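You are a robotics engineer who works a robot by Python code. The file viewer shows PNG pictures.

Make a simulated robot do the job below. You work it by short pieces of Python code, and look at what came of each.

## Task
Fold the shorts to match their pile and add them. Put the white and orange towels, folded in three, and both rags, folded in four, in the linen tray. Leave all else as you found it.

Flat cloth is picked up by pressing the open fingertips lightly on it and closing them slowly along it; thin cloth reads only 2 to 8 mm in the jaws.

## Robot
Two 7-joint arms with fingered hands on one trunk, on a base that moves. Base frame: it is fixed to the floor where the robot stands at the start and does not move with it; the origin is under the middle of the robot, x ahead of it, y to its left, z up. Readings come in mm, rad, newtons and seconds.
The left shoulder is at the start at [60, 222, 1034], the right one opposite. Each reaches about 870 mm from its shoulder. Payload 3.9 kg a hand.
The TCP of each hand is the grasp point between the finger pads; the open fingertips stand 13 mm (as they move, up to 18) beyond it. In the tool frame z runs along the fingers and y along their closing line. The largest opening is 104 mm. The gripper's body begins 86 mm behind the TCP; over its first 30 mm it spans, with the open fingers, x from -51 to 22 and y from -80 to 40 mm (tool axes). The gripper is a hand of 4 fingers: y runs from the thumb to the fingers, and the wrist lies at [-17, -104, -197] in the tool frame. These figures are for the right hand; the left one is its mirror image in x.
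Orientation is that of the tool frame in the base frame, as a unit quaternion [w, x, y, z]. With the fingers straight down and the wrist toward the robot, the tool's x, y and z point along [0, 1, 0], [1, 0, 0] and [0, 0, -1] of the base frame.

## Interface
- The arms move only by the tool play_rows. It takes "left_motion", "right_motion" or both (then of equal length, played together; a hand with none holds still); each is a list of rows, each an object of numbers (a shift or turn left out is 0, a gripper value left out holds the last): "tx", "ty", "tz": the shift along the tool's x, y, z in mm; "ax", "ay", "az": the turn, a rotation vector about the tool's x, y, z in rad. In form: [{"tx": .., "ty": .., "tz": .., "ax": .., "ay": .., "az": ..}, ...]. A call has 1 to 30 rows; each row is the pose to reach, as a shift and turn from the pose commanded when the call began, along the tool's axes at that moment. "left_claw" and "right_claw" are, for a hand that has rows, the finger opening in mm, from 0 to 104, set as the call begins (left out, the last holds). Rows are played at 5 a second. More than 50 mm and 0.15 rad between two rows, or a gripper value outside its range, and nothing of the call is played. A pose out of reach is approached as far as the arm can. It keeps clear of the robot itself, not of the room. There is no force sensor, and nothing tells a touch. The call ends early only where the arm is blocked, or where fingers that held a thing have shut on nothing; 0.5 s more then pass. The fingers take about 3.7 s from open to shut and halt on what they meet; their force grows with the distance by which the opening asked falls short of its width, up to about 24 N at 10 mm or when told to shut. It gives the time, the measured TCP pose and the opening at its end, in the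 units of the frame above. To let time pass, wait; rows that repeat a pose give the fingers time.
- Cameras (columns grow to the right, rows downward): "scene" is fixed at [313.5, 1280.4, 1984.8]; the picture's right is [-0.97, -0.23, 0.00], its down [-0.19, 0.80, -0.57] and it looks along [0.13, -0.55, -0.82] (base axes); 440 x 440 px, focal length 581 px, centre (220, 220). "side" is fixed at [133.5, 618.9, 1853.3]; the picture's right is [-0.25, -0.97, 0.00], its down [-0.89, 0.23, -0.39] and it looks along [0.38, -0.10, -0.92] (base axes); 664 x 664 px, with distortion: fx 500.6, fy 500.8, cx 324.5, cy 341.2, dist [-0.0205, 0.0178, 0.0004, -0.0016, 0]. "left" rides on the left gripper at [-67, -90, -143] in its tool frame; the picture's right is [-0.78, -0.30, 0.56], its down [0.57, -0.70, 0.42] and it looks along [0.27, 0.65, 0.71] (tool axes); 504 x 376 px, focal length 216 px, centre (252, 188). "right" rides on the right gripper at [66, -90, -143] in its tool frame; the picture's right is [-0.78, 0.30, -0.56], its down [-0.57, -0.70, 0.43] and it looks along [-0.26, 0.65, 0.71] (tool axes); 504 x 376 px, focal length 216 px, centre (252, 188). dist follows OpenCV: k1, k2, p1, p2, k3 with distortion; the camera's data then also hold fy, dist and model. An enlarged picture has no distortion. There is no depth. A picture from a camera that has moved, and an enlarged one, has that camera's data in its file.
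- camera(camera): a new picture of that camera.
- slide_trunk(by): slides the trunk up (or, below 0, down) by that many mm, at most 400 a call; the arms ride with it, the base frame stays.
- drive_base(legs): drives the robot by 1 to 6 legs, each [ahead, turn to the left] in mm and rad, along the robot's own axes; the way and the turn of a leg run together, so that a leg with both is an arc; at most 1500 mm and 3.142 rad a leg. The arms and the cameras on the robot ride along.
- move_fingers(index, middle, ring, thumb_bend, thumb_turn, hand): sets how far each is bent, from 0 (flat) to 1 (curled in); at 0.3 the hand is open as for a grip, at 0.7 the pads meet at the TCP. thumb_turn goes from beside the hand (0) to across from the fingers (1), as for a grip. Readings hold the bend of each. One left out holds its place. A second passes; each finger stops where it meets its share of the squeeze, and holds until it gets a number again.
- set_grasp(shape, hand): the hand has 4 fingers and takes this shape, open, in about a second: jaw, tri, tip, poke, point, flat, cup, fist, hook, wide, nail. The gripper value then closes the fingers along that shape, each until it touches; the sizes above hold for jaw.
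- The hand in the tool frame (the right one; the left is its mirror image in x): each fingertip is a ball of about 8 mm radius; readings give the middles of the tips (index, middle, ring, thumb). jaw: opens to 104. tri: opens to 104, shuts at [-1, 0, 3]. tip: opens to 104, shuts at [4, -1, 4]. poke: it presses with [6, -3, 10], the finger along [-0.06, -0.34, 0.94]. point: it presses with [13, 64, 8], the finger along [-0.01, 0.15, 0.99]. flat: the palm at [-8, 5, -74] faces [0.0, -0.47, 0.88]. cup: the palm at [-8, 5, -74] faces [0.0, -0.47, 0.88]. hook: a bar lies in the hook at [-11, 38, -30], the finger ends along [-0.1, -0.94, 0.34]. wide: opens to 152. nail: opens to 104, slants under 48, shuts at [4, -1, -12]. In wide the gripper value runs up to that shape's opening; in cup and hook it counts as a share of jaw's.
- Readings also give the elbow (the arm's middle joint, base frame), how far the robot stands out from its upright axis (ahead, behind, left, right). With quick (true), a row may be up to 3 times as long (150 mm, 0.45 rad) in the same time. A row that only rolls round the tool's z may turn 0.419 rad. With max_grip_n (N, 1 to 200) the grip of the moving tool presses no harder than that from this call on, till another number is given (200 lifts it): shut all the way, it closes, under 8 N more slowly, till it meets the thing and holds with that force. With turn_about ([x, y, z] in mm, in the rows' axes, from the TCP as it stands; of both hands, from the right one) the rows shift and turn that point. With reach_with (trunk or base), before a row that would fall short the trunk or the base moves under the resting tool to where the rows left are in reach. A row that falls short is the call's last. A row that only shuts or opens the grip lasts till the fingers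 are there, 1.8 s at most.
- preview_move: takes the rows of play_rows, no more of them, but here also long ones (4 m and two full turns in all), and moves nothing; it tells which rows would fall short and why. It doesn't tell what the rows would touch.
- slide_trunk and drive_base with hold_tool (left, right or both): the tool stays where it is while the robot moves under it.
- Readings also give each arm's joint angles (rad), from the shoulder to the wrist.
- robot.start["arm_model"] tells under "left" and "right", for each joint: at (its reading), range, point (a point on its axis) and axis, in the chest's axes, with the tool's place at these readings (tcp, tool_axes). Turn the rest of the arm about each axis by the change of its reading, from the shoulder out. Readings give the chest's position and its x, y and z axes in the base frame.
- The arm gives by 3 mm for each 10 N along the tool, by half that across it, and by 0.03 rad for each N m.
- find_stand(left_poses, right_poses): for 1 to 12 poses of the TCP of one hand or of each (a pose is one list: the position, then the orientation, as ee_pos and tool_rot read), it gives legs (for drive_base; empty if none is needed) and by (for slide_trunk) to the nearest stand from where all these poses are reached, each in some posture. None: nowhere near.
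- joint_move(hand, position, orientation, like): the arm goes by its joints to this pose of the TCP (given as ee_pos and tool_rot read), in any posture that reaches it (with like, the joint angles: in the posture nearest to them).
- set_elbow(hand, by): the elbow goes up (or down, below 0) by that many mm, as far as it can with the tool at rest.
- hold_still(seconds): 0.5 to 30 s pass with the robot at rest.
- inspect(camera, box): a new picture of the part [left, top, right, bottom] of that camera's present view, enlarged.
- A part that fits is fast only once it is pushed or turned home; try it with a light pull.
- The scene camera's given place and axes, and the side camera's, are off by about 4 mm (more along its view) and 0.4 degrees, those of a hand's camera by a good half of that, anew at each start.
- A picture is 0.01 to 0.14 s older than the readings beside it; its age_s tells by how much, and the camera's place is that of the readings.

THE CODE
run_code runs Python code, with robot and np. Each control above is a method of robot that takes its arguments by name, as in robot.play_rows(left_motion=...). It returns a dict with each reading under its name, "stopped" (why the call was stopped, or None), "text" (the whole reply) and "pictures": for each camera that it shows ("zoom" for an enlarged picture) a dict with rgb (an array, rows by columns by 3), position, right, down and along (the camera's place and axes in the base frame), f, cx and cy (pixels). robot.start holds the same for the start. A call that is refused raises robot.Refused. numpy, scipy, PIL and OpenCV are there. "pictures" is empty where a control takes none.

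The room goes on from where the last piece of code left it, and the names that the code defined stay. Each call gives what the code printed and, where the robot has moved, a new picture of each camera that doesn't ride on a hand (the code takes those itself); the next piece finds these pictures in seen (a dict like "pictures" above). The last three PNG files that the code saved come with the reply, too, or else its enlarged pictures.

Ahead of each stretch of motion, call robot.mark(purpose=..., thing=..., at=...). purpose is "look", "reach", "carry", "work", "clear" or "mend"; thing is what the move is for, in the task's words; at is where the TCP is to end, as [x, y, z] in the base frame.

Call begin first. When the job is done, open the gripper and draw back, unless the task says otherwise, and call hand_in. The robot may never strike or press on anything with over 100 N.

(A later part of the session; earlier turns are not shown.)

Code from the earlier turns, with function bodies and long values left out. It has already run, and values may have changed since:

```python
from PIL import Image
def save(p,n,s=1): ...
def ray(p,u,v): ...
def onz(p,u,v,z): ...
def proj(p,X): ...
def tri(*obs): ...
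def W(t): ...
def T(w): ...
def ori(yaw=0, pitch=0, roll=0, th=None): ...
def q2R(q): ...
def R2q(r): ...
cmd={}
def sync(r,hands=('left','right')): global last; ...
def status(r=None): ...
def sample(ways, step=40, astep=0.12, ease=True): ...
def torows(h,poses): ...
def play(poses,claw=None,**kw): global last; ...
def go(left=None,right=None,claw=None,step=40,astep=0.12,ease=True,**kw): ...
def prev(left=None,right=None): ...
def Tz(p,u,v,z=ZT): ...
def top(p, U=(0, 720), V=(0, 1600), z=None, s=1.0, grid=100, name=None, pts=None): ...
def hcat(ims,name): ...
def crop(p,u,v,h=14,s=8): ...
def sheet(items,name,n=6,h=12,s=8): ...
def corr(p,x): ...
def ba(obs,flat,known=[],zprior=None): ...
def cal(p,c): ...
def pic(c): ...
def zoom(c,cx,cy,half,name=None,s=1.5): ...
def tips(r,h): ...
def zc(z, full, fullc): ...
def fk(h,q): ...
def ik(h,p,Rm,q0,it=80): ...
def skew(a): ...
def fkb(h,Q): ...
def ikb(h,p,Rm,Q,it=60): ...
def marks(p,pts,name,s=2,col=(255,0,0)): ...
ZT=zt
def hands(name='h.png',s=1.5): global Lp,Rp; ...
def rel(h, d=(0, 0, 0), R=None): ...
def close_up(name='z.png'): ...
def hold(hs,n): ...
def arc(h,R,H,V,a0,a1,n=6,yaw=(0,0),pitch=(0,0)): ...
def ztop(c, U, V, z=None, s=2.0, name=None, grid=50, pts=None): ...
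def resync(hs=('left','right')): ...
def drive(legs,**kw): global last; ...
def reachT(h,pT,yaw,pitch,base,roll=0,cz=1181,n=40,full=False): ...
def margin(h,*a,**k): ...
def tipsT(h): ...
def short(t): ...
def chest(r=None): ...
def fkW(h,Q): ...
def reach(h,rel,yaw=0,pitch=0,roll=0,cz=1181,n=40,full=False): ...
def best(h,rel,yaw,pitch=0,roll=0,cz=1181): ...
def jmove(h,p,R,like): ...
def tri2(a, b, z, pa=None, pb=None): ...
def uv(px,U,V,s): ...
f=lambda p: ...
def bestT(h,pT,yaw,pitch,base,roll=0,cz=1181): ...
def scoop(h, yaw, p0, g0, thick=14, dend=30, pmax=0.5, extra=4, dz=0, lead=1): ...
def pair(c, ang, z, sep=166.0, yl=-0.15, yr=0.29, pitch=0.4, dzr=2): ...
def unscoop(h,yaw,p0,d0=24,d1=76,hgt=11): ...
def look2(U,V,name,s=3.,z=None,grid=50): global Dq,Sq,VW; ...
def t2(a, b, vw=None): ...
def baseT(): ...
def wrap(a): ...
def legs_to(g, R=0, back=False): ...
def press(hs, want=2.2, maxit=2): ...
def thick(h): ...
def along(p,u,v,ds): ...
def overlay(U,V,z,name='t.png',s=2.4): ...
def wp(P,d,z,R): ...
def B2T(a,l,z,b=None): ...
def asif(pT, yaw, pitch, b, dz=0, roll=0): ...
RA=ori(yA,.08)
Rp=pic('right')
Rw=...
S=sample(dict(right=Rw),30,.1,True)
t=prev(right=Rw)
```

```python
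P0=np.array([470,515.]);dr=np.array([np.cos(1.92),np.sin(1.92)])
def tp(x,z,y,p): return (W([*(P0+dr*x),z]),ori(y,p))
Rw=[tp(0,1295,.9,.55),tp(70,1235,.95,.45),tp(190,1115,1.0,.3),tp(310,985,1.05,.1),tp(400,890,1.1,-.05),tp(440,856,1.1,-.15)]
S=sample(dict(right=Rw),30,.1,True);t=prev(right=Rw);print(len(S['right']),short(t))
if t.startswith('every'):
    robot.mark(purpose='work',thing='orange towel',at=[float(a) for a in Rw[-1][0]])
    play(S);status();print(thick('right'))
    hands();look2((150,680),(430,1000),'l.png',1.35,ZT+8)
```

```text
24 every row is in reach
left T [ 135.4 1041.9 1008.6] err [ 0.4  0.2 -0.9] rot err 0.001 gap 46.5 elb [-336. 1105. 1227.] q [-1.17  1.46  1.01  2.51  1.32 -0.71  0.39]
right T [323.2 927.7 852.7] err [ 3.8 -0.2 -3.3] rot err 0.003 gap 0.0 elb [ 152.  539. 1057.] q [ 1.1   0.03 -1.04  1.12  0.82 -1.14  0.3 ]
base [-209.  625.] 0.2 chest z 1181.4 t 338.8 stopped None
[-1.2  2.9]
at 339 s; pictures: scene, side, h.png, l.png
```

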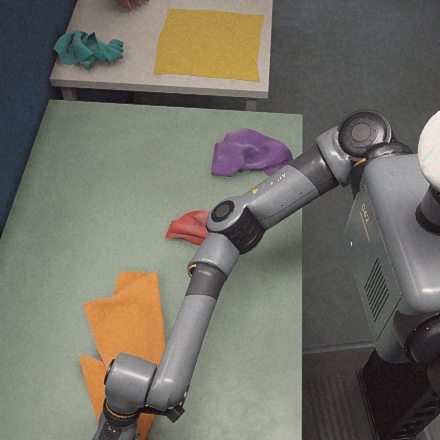

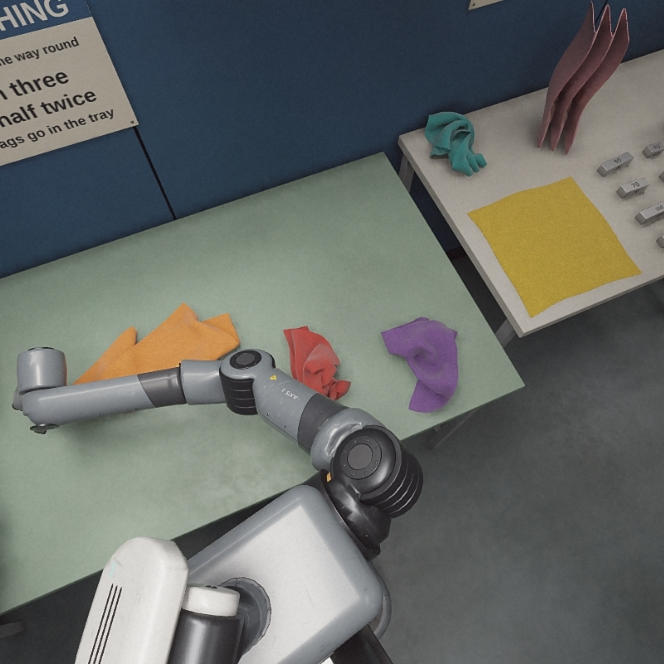

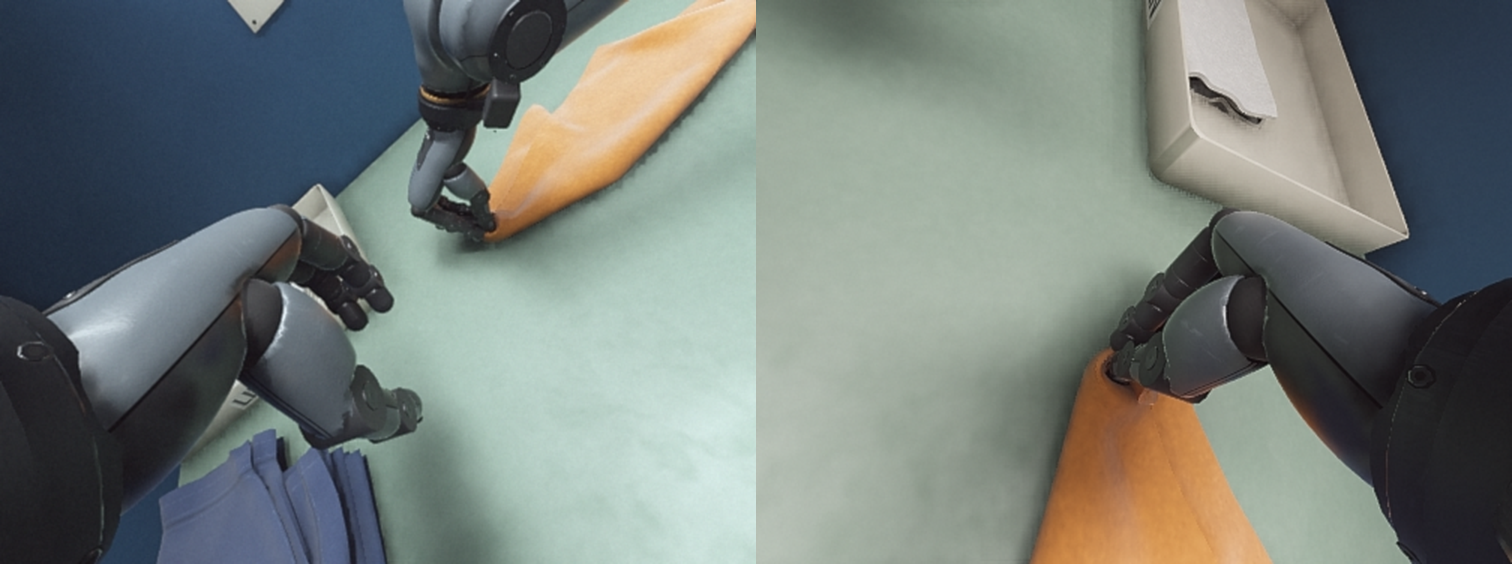

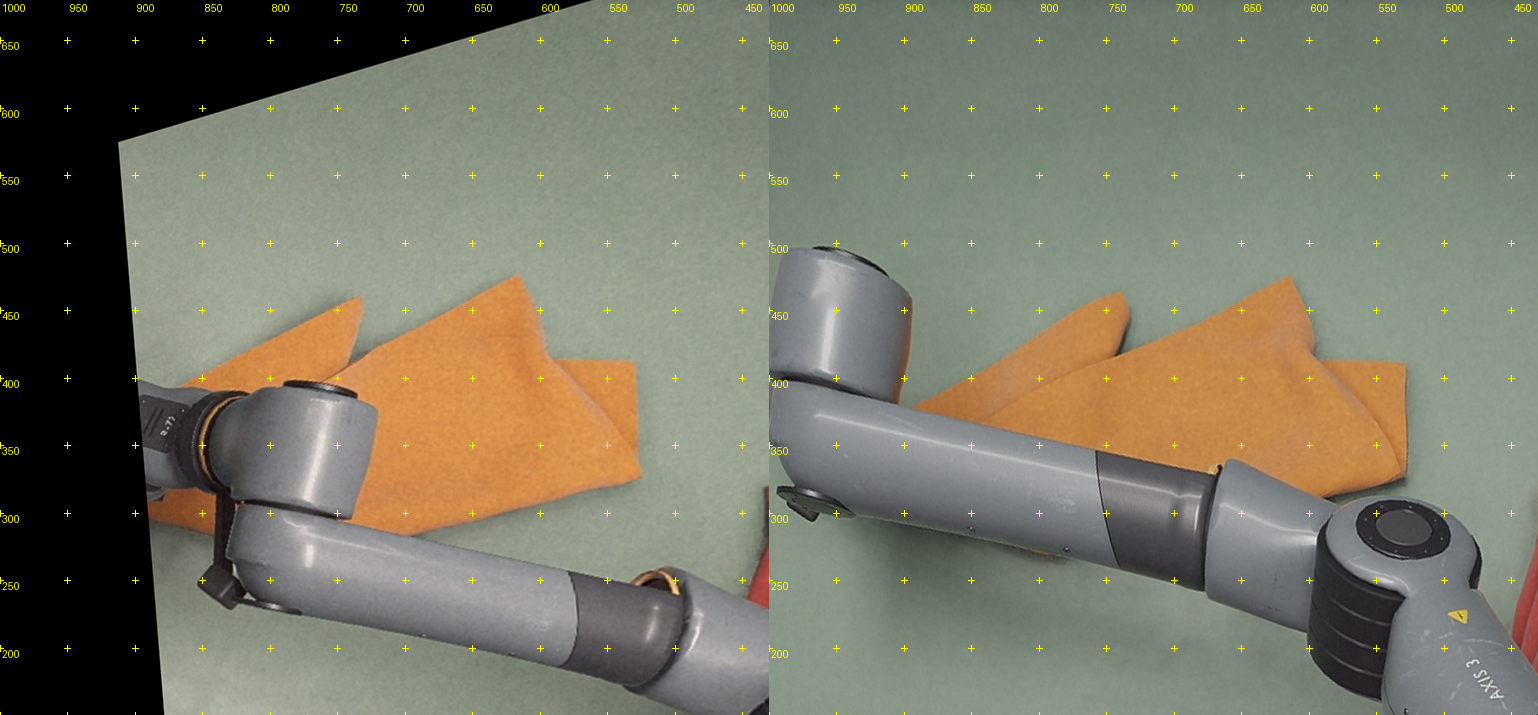

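```python
look2((330,510),(690,920),'l.png',3.2,ZT+8)
zoom('left',350,100,55,'z.png',2.2);zoom('right',260,290,85,'z2.png',2)
```

```text
at 339 s; pictures: l.png, z.png, z2.png
```

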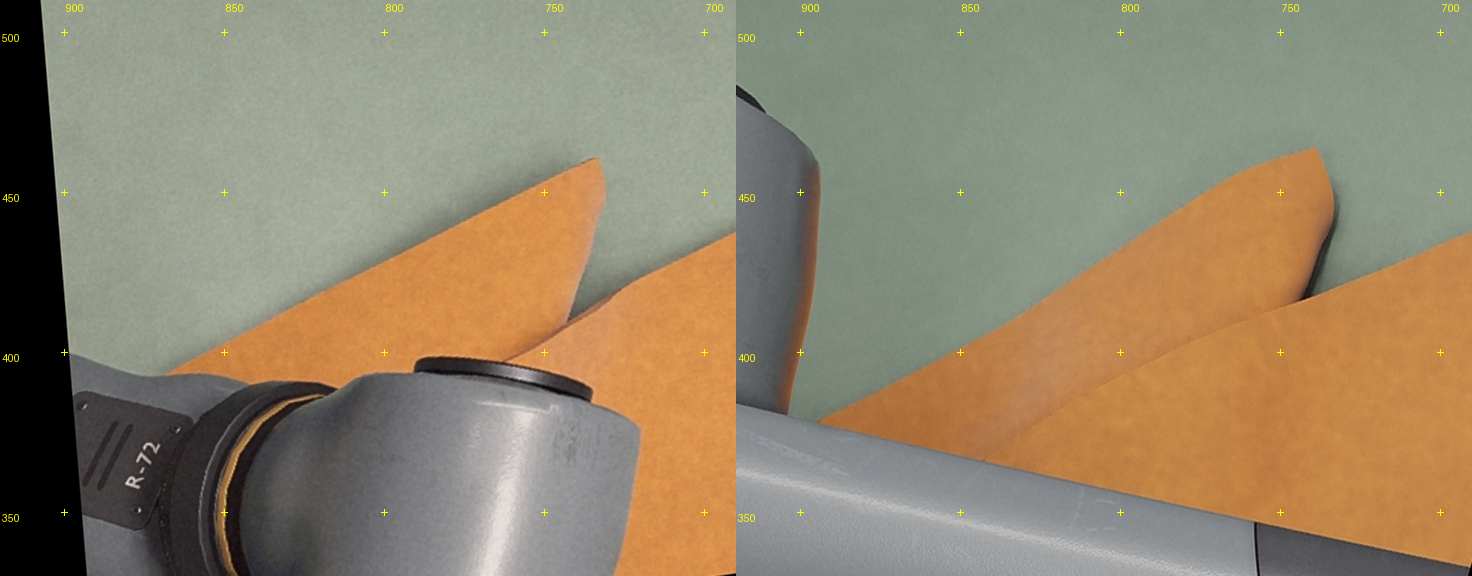

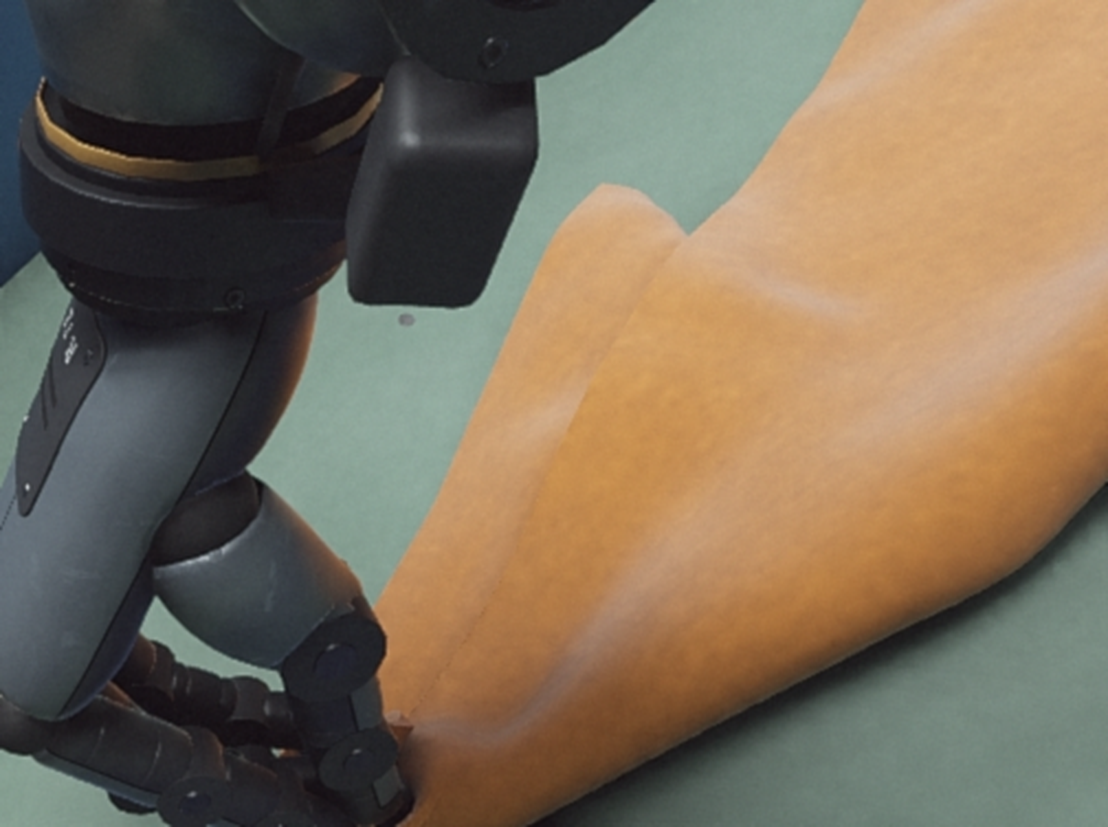

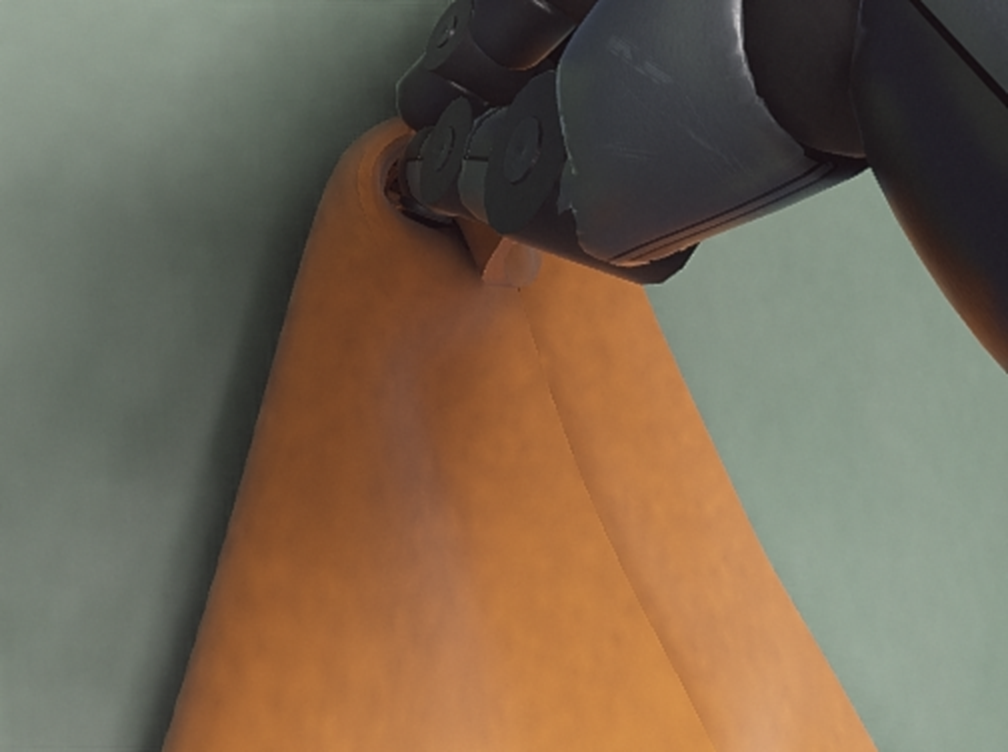

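```python
R1=ori(1.1,-.15)
robot.mark(purpose='clear',thing='orange towel',at=[float(a) for a in W([315,950,900])])
play({'right':[(W([319-1*i,929+2.5*i,max(848,856-3*i)]),R1) for i in range(1,8)]},dict(right=48))
yD=.63
Rw=[(W([314,962,862]),ori(1.1,-.1)),(W([335,930,925]),ori(1.0,-.05)),(W([410,790,930]),ori(.75,-.05)),(W([432,745,895]),ori(yD,-.05))]
Lw=[cmd['left'],cmd['left'],(W([230,990,975]),ori(.3,0)),(W([310,935,905]),ori(yD,-.03))]
S=sample(dict(left=Lw,right=Rw),35,.11,True);t=prev(S['left'],S['right']);print(len(S['right']),short(t))
if t.startswith('every'):
    robot.mark(purpose='reach',thing='orange towel',at=[float(a) for a in W([432,745,837])])
    play(S);status();resync()
    hands();overlay((250,520),(680,1010),ZT+6,'t.png',2.3);look2((230,520),(660,1010),'l.png',2.1,ZT+8)
```

```text
13 left hand would fall short: row 12, 13 (row 12: joint 1, 2 at its end (1 is at the shoulder); short by 17.0 mm and 0.052 rad; the last pose is in reach with the trunk moved by -200.0 mm; with reach_with the robot looks for a place
at 341 s; pictures: scene, side
```

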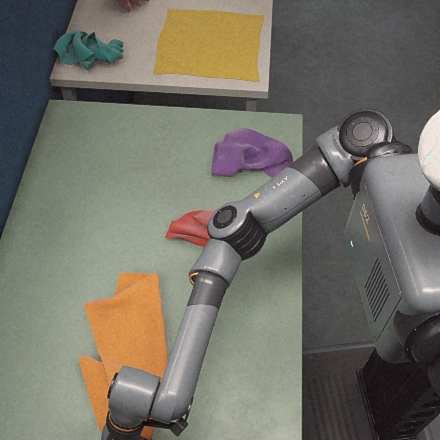

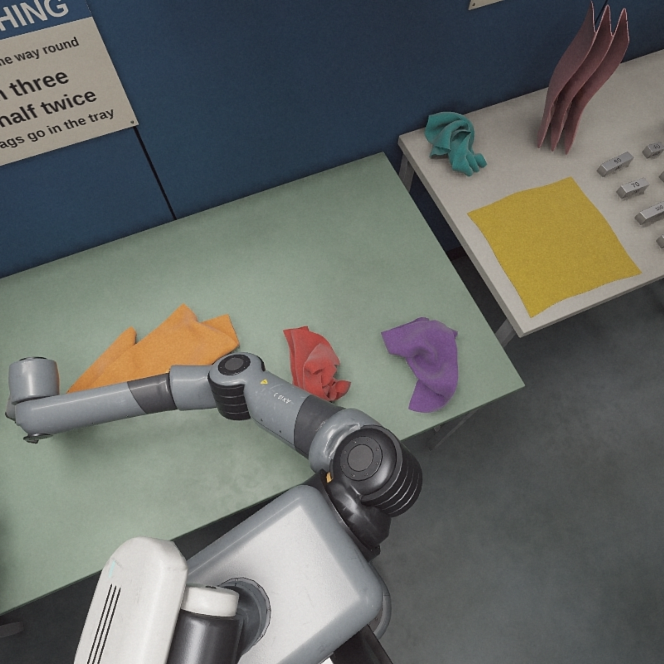

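```python
status();hands();zoom('left',320,130,50,'z.png',2)
for y in(.63,.45,.3,.1):
    for mid in([230,990,975],[330,1000,1000]):
        Lw=[(W(mid),ori(y/2,0)),(W([310,935,905]),ori(y,-.03)),(W([310,935,833]),ori(y,-.03))]
        print(y,mid,short(prev(left=Lw))[:160])
    print(bestT('left',[310,935,833],y,-.03,baseT()))
print(robot.start['arm_model']['left']['range'])
```

```text
left T [ 135.4 1042.3 1008.6] err [ 0.4  0.6 -0.9] rot err 0.001 gap 46.5 elb [-336. 1105. 1228.] q [-1.17  1.46  1.01  2.5   1.32 -0.71  0.39]
right T [315.2 946.7 844.9] err [ 3.1  0.7 -3.1] rot err 0.002 gap 47.8 elb [ 147.  555. 1067.] q [ 1.14 -0.02 -1.09  1.04  0.86 -1.08  0.32]
base [-209.  625.] 0.2 chest z 1182.8 t 340.5 stopped None
0.63 [230, 990, 975] left hand would fall short: row 2, 3 (row 2: the arm would meet the other arm; short by 59.0 mm and 0.157 rad; the last pose is in reach with the trunk moved by
0.63 [330, 1000, 1000] left hand would fall short: row 2, 3 (row 2: joint 1, 2 at its end (1 is at the shoulder); short by 49.0 mm and 0.14 rad; the last pose is in reach with the tru
(array([ 0.4 ,  0.73, -0.72,  1.92,  0.22, -1.51,  1.3 ]), array([ -86., 1048.,  983.]))
0.45 [230, 990, 975] left hand would fall short: row 2, 3 (row 2: the arm would meet the other arm; short by 53.0 mm and 0.105 rad; the last pose is in reach with the trunk moved by
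0.45 [330, 1000, 1000] left hand would fall short: row 2, 3 (row 2: the arm would meet the other arm; short by 46.0 mm and 0.087 rad; the last pose is in reach with the trunk moved by
(array([ 0.4 ,  0.81, -0.73,  1.96,  0.3 , -1.38,  1.18]), array([ -94., 1066.,  997.]))
0.3 [230, 990, 975] left hand would fall short: row 2, 3 (row 2: the arm would meet the other arm; short by 47.0 mm and 0.07 rad; the last pose is in reach with the trunk moved by 
0.3 [330, 1000, 1000] left hand would fall short: row 2, 3 (row 2: the arm would meet the other arm; short by 43.0 mm and 0.052 rad; the last pose is in reach with the trunk moved by
(array([ 0.45,  0.94, -0.81,  1.98,  0.41, -1.24,  1.12]), array([ -96., 1090., 1027.]))
0.1 [230, 990, 975] left hand would fall short: row 2, 3 (row 2: the arm would meet the other arm; short by 37.0 mm and 0.017 rad; the last pose is in reach with the trunk moved by
0.1 [330, 1000, 1000] left hand would fall short: row 2, 3 (row 2: the arm would meet the other arm; short by 43.0 mm and 0.017 rad; the last pose is in reach with the trunk moved by
(array([ 0.42,  0.97, -0.76,  1.99,  0.51, -1.13,  0.89]), array([-104., 1095., 1030.]))
[[-1.15192, 2.96706], [-0.40143, 2.56563], [-2.56563, 2.56563], [0.03491, 2.51327], [-2.86234, 2.86234], [-2.00713, 2.00713], [-3.00197, 3.00197]]
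at 341 s; pictures: scene, side, h.png, z.png
```

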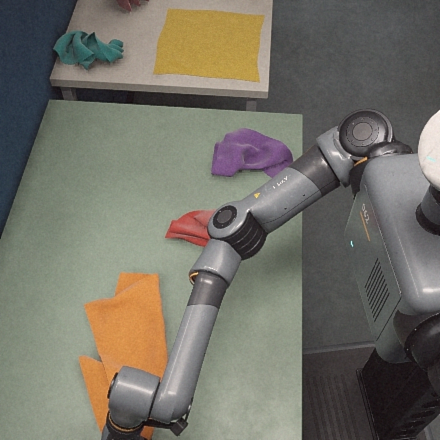

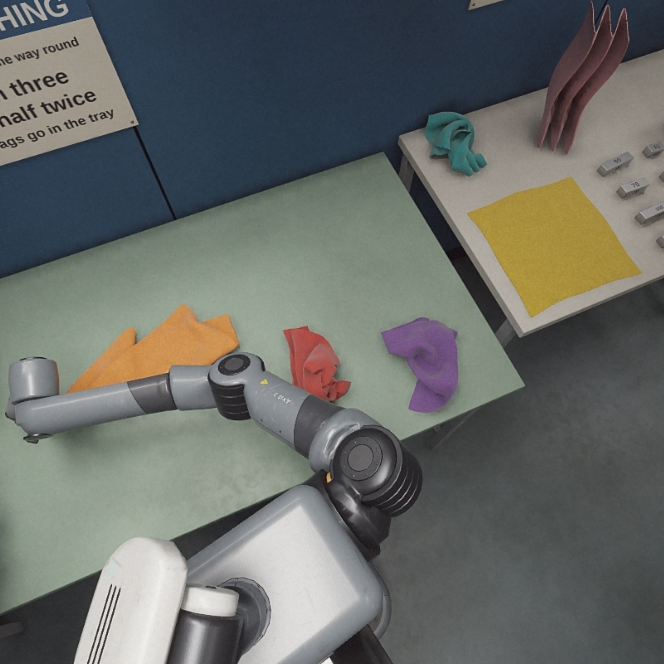

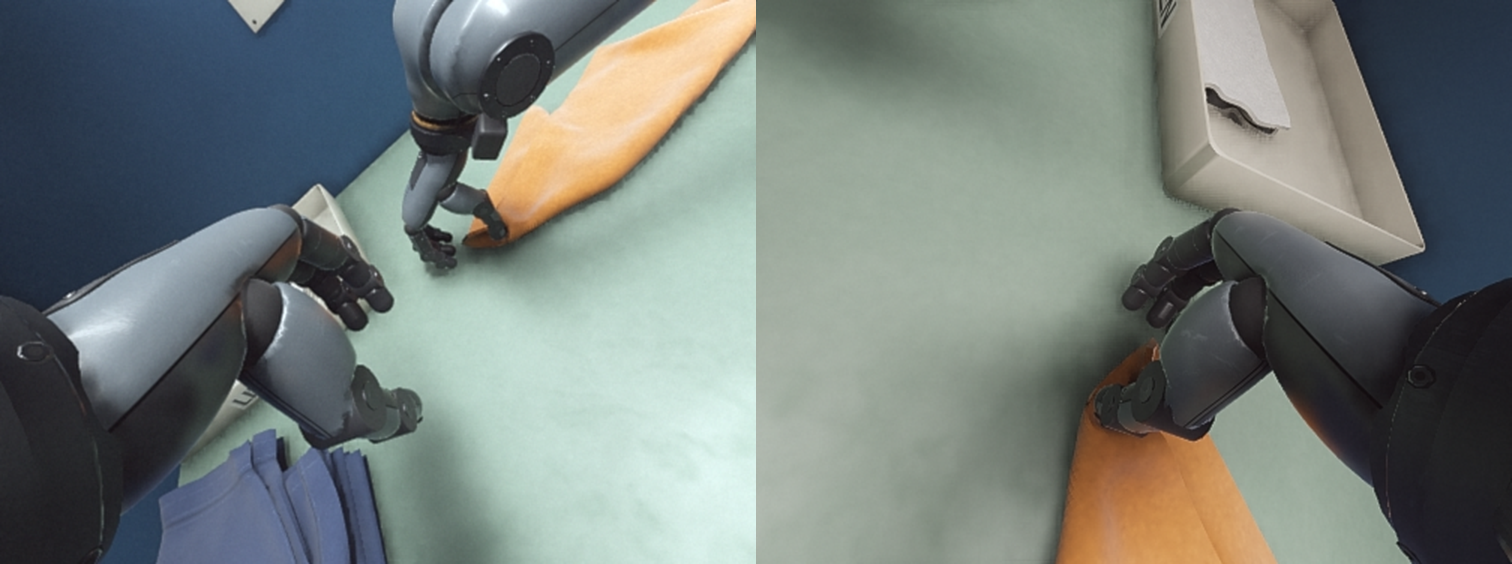

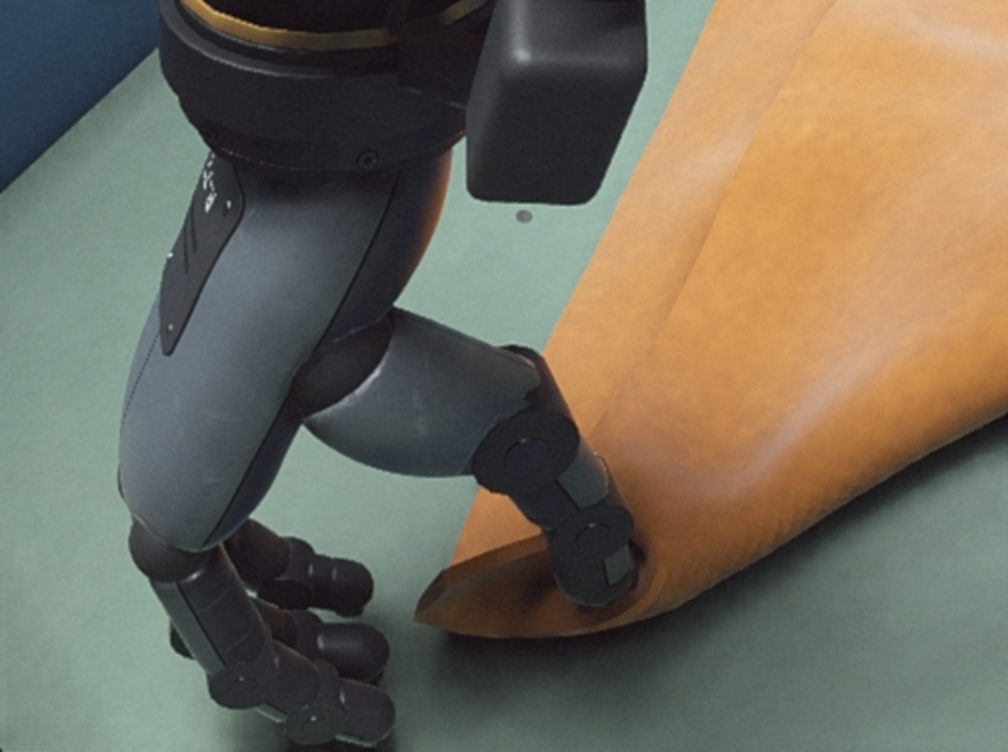

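```python
Rw=[(W([314,960,866]),ori(1.1,-.1)),(W([335,935,925]),ori(1.0,-.05)),(W([410,790,930]),ori(.75,-.05)),(W([432,745,895]),ori(yD,-.05))]
robot.mark(purpose='reach',thing='orange towel',at=[float(a) for a in W([432,745,837])])
go(right=Rw,step=35,astep=.11);status();resync()
hands();overlay((250,520),(680,1010),ZT+6,'t.png',2.3);look2((230,520),(660,1010),'l.png',2.1,ZT+8)
```

```text
left T [ 135.4 1042.2 1008.6] err [ 0.4  0.5 -0.9] rot err 0.001 gap 46.5 elb [-336. 1105. 1227.] q [-1.17  1.46  1.01  2.51  1.32 -0.71  0.39]
right T [434.5 745.2 892. ] err [ 2.5  0.6 -3. ] rot err 0.006 gap 47.8 elb [ 167.  394. 1041.] q [ 0.9   0.49 -0.88  1.53  0.68 -1.22  0.6 ]
base [-209.  625.] 0.2 chest z 1181.4 t 343.4 stopped None
at 343 s; pictures: scene, side, h.png, t.png, l.png
```

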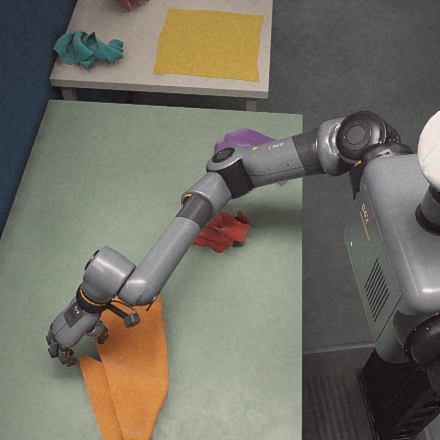

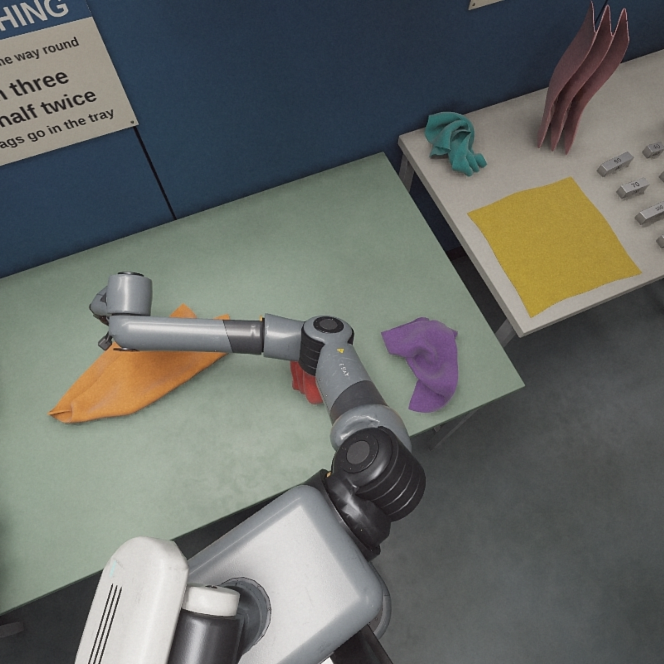

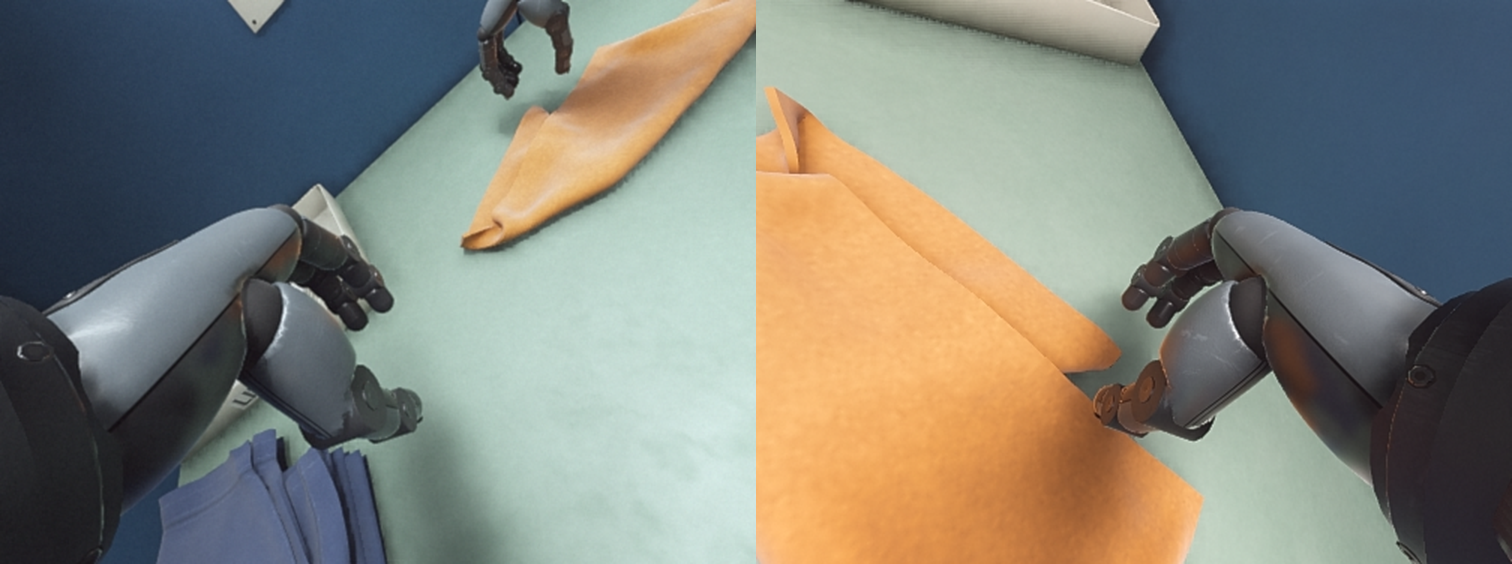

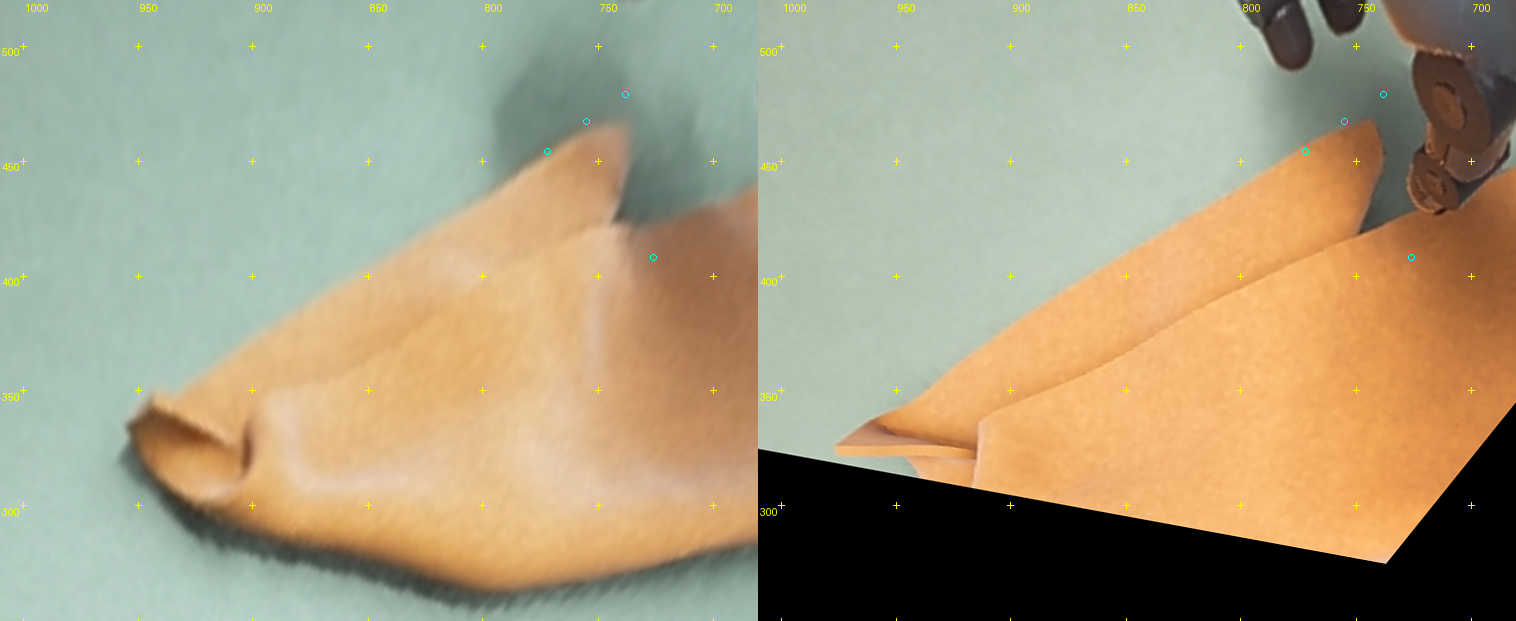

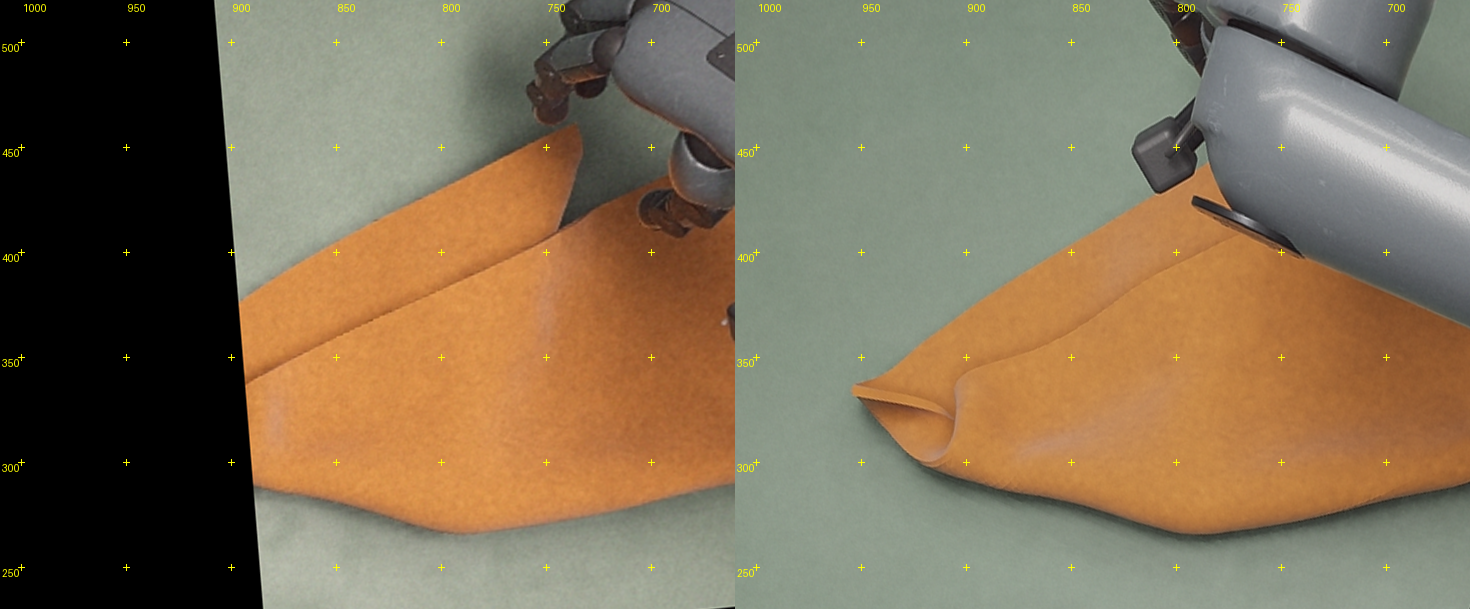

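```python
zoom('right',215,228,36,'z.png',2);zoom('right',45,95,50,'z2.png',2)
a=zoom('scene',95,365,36);b=zoom('side',72,405,30)
hcat([Image.fromarray(p['rgb']).resize((750,750),Image.LANCZOS) for p in(a,b)],'z3.png')
```

```text
at 343 s; pictures: z.png, z2.png, z3.png
```

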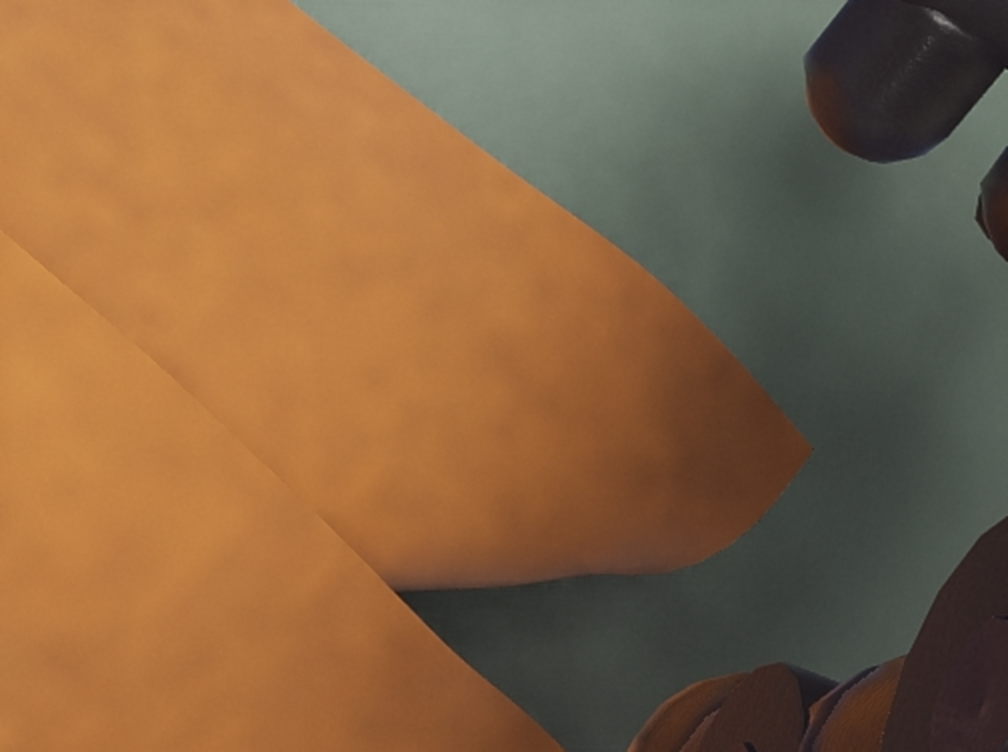

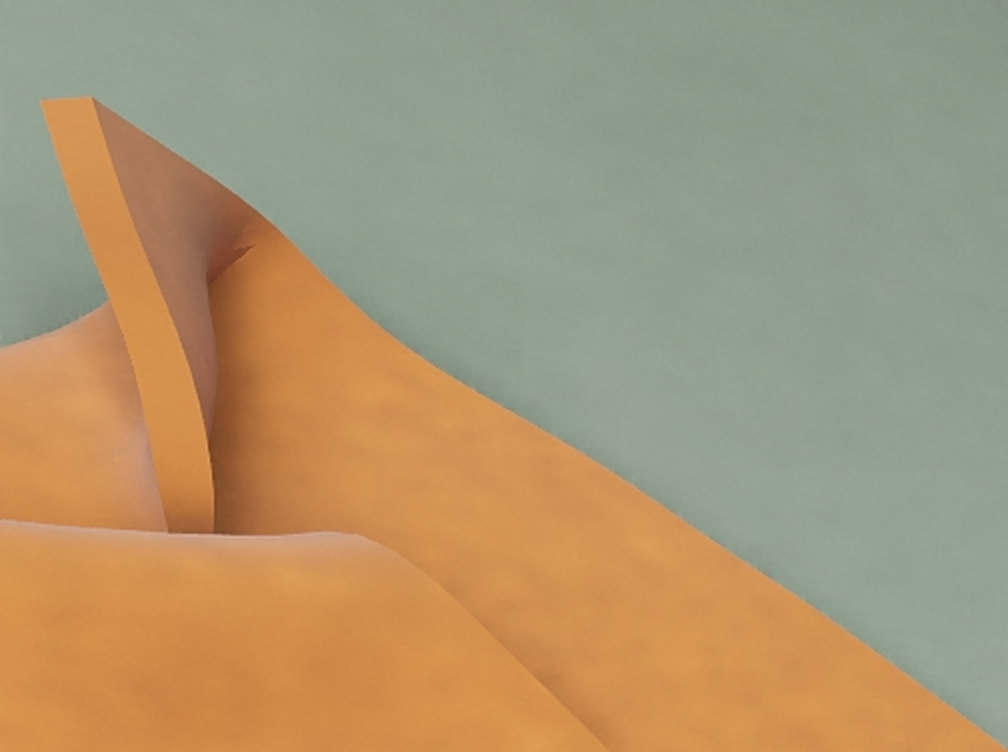

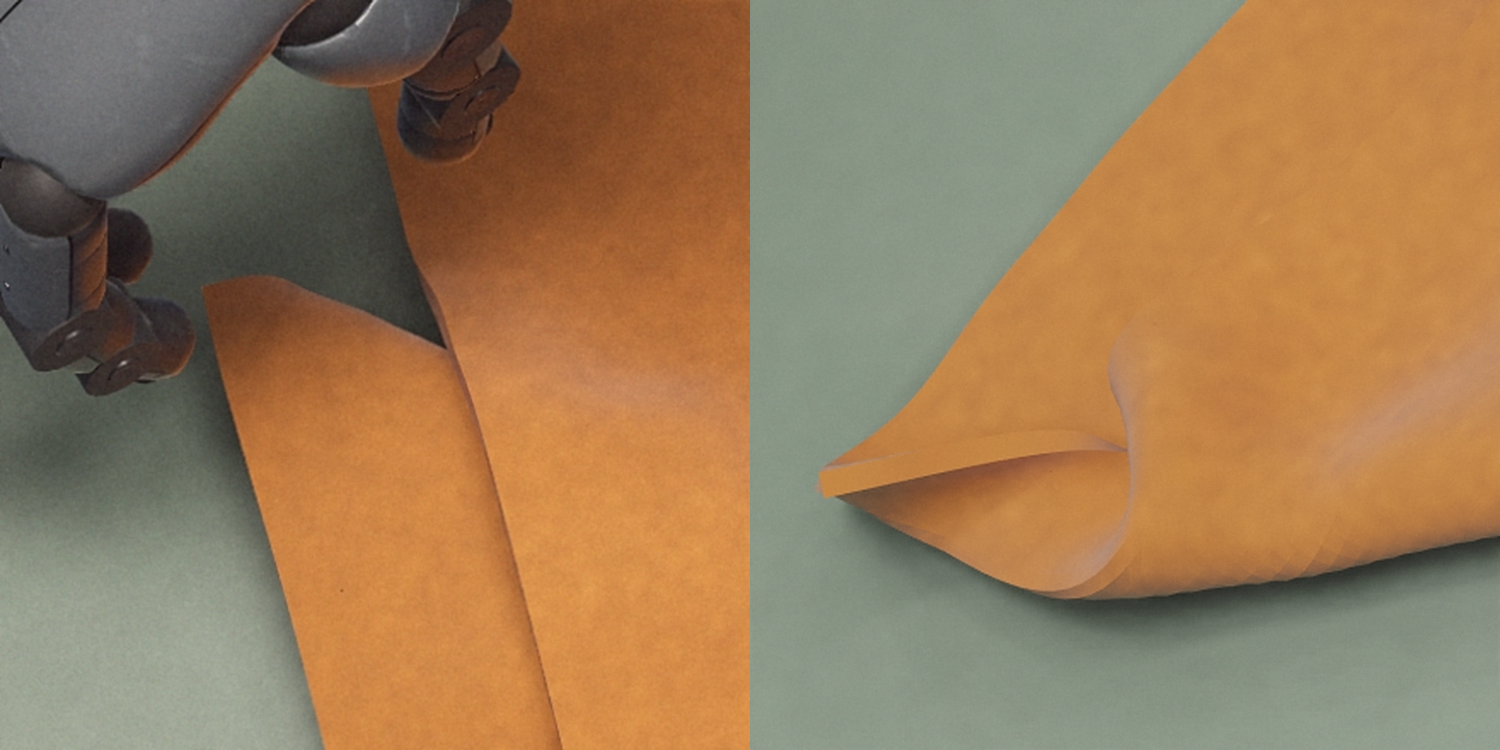

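```python
for y in(.15,.3):
    Lw=[(W([260,985,985]),ori(y/2,0)),(W([333,937,895]),ori(y,-.03)),(W([333,937,833]),ori(y,-.03))]
    print(y,short(prev(left=Lw))[:260])
    Lw2=Lw+[(W([380,900,1240]),ori(.0,.3)),(W([520,900,1200]),ori(.0,.3)),(W([260,850,930]),ori(0,.2)),(W([400,880,860]),ori(0,-.3))]
    print(y,short(prev(left=Lw2))[:260])
```

```text
0.15 left hand would fall short: row 2, 3 (row 2: joint 1, 2 at its end (1 is at the shoulder); short by 30.0 mm and 0.017 rad; another posture of the arm reaches the last pose; with reach_with the robot looks for a place from which th
0.15 left hand would fall short: row 2, 3, 4, 5, 6, 7 (row 2: joint 1, 2 at its end (1 is at the shoulder); short by 30.0 mm and 0.017 rad; another posture of the arm reaches the last pose; with reach_with the robot looks for a place f
0.3 left hand would fall short: row 2, 3 (row 2: joint 1, 2 at its end (1 is at the shoulder); short by 34.0 mm and 0.035 rad; another posture of the arm reaches the last pose; with reach_with the robot looks for a place from which th
0.3 left hand would fall short: row 2, 3, 4, 5, 6, 7 (row 2: joint 1, 2 at its end (1 is at the shoulder); short by 34.0 mm and 0.035 rad; another posture of the arm reaches the last pose; with reach_with the robot looks for a place f
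at 343 s; pictures: scene, side
```

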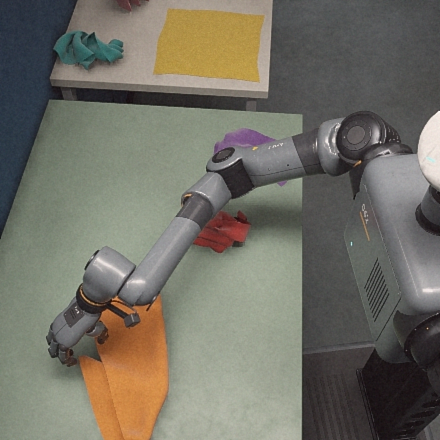

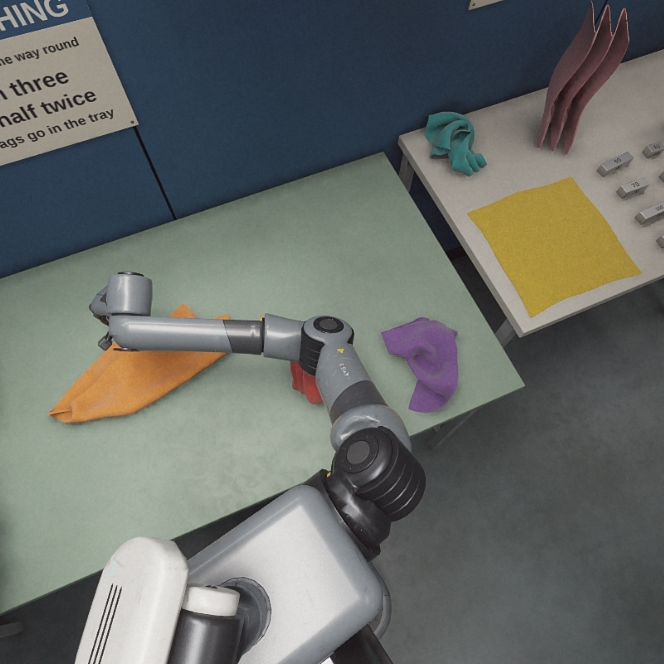

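```python
yL=.1;RL=ori(yL,-.03)
like=bestT('left',[333,937,900],yL,-.03,baseT());print(like)
robot.mark(purpose='reach',thing='orange towel',at=[float(a) for a in W([333,937,833])])
jmove('left',W([333,937,900]),RL,like[0]);status()
hands();overlay((270,400),(860,1000),ZT+10,'t.png',5);zoom('left',275,240,55,'z.png',2)
```

```text
(array([ 0.59,  1.04, -0.75,  2.01,  0.68, -1.21,  0.89]), array([ -76., 1106., 1067.]))
left T [332.8 937.1 899.1] err [-0.2  0.  -0.9] rot err 0.006 gap 46.5 elb [ -78. 1101. 1062.] q [ 0.57  1.01 -0.73  2.    0.68 -1.22  0.88]
right T [434.9 745.6 891.7] err [ 0.8  0.6 -1. ] rot err 0.003 gap 47.8 elb [ 167.  394. 1043.] q [ 0.9   0.49 -0.89  1.53  0.68 -1.21  0.61]
base [-209.  625.] 0.2 chest z 1181.7 t 346.8 stopped None
at 347 s; pictures: scene, side, h.png, t.png, z.png
```

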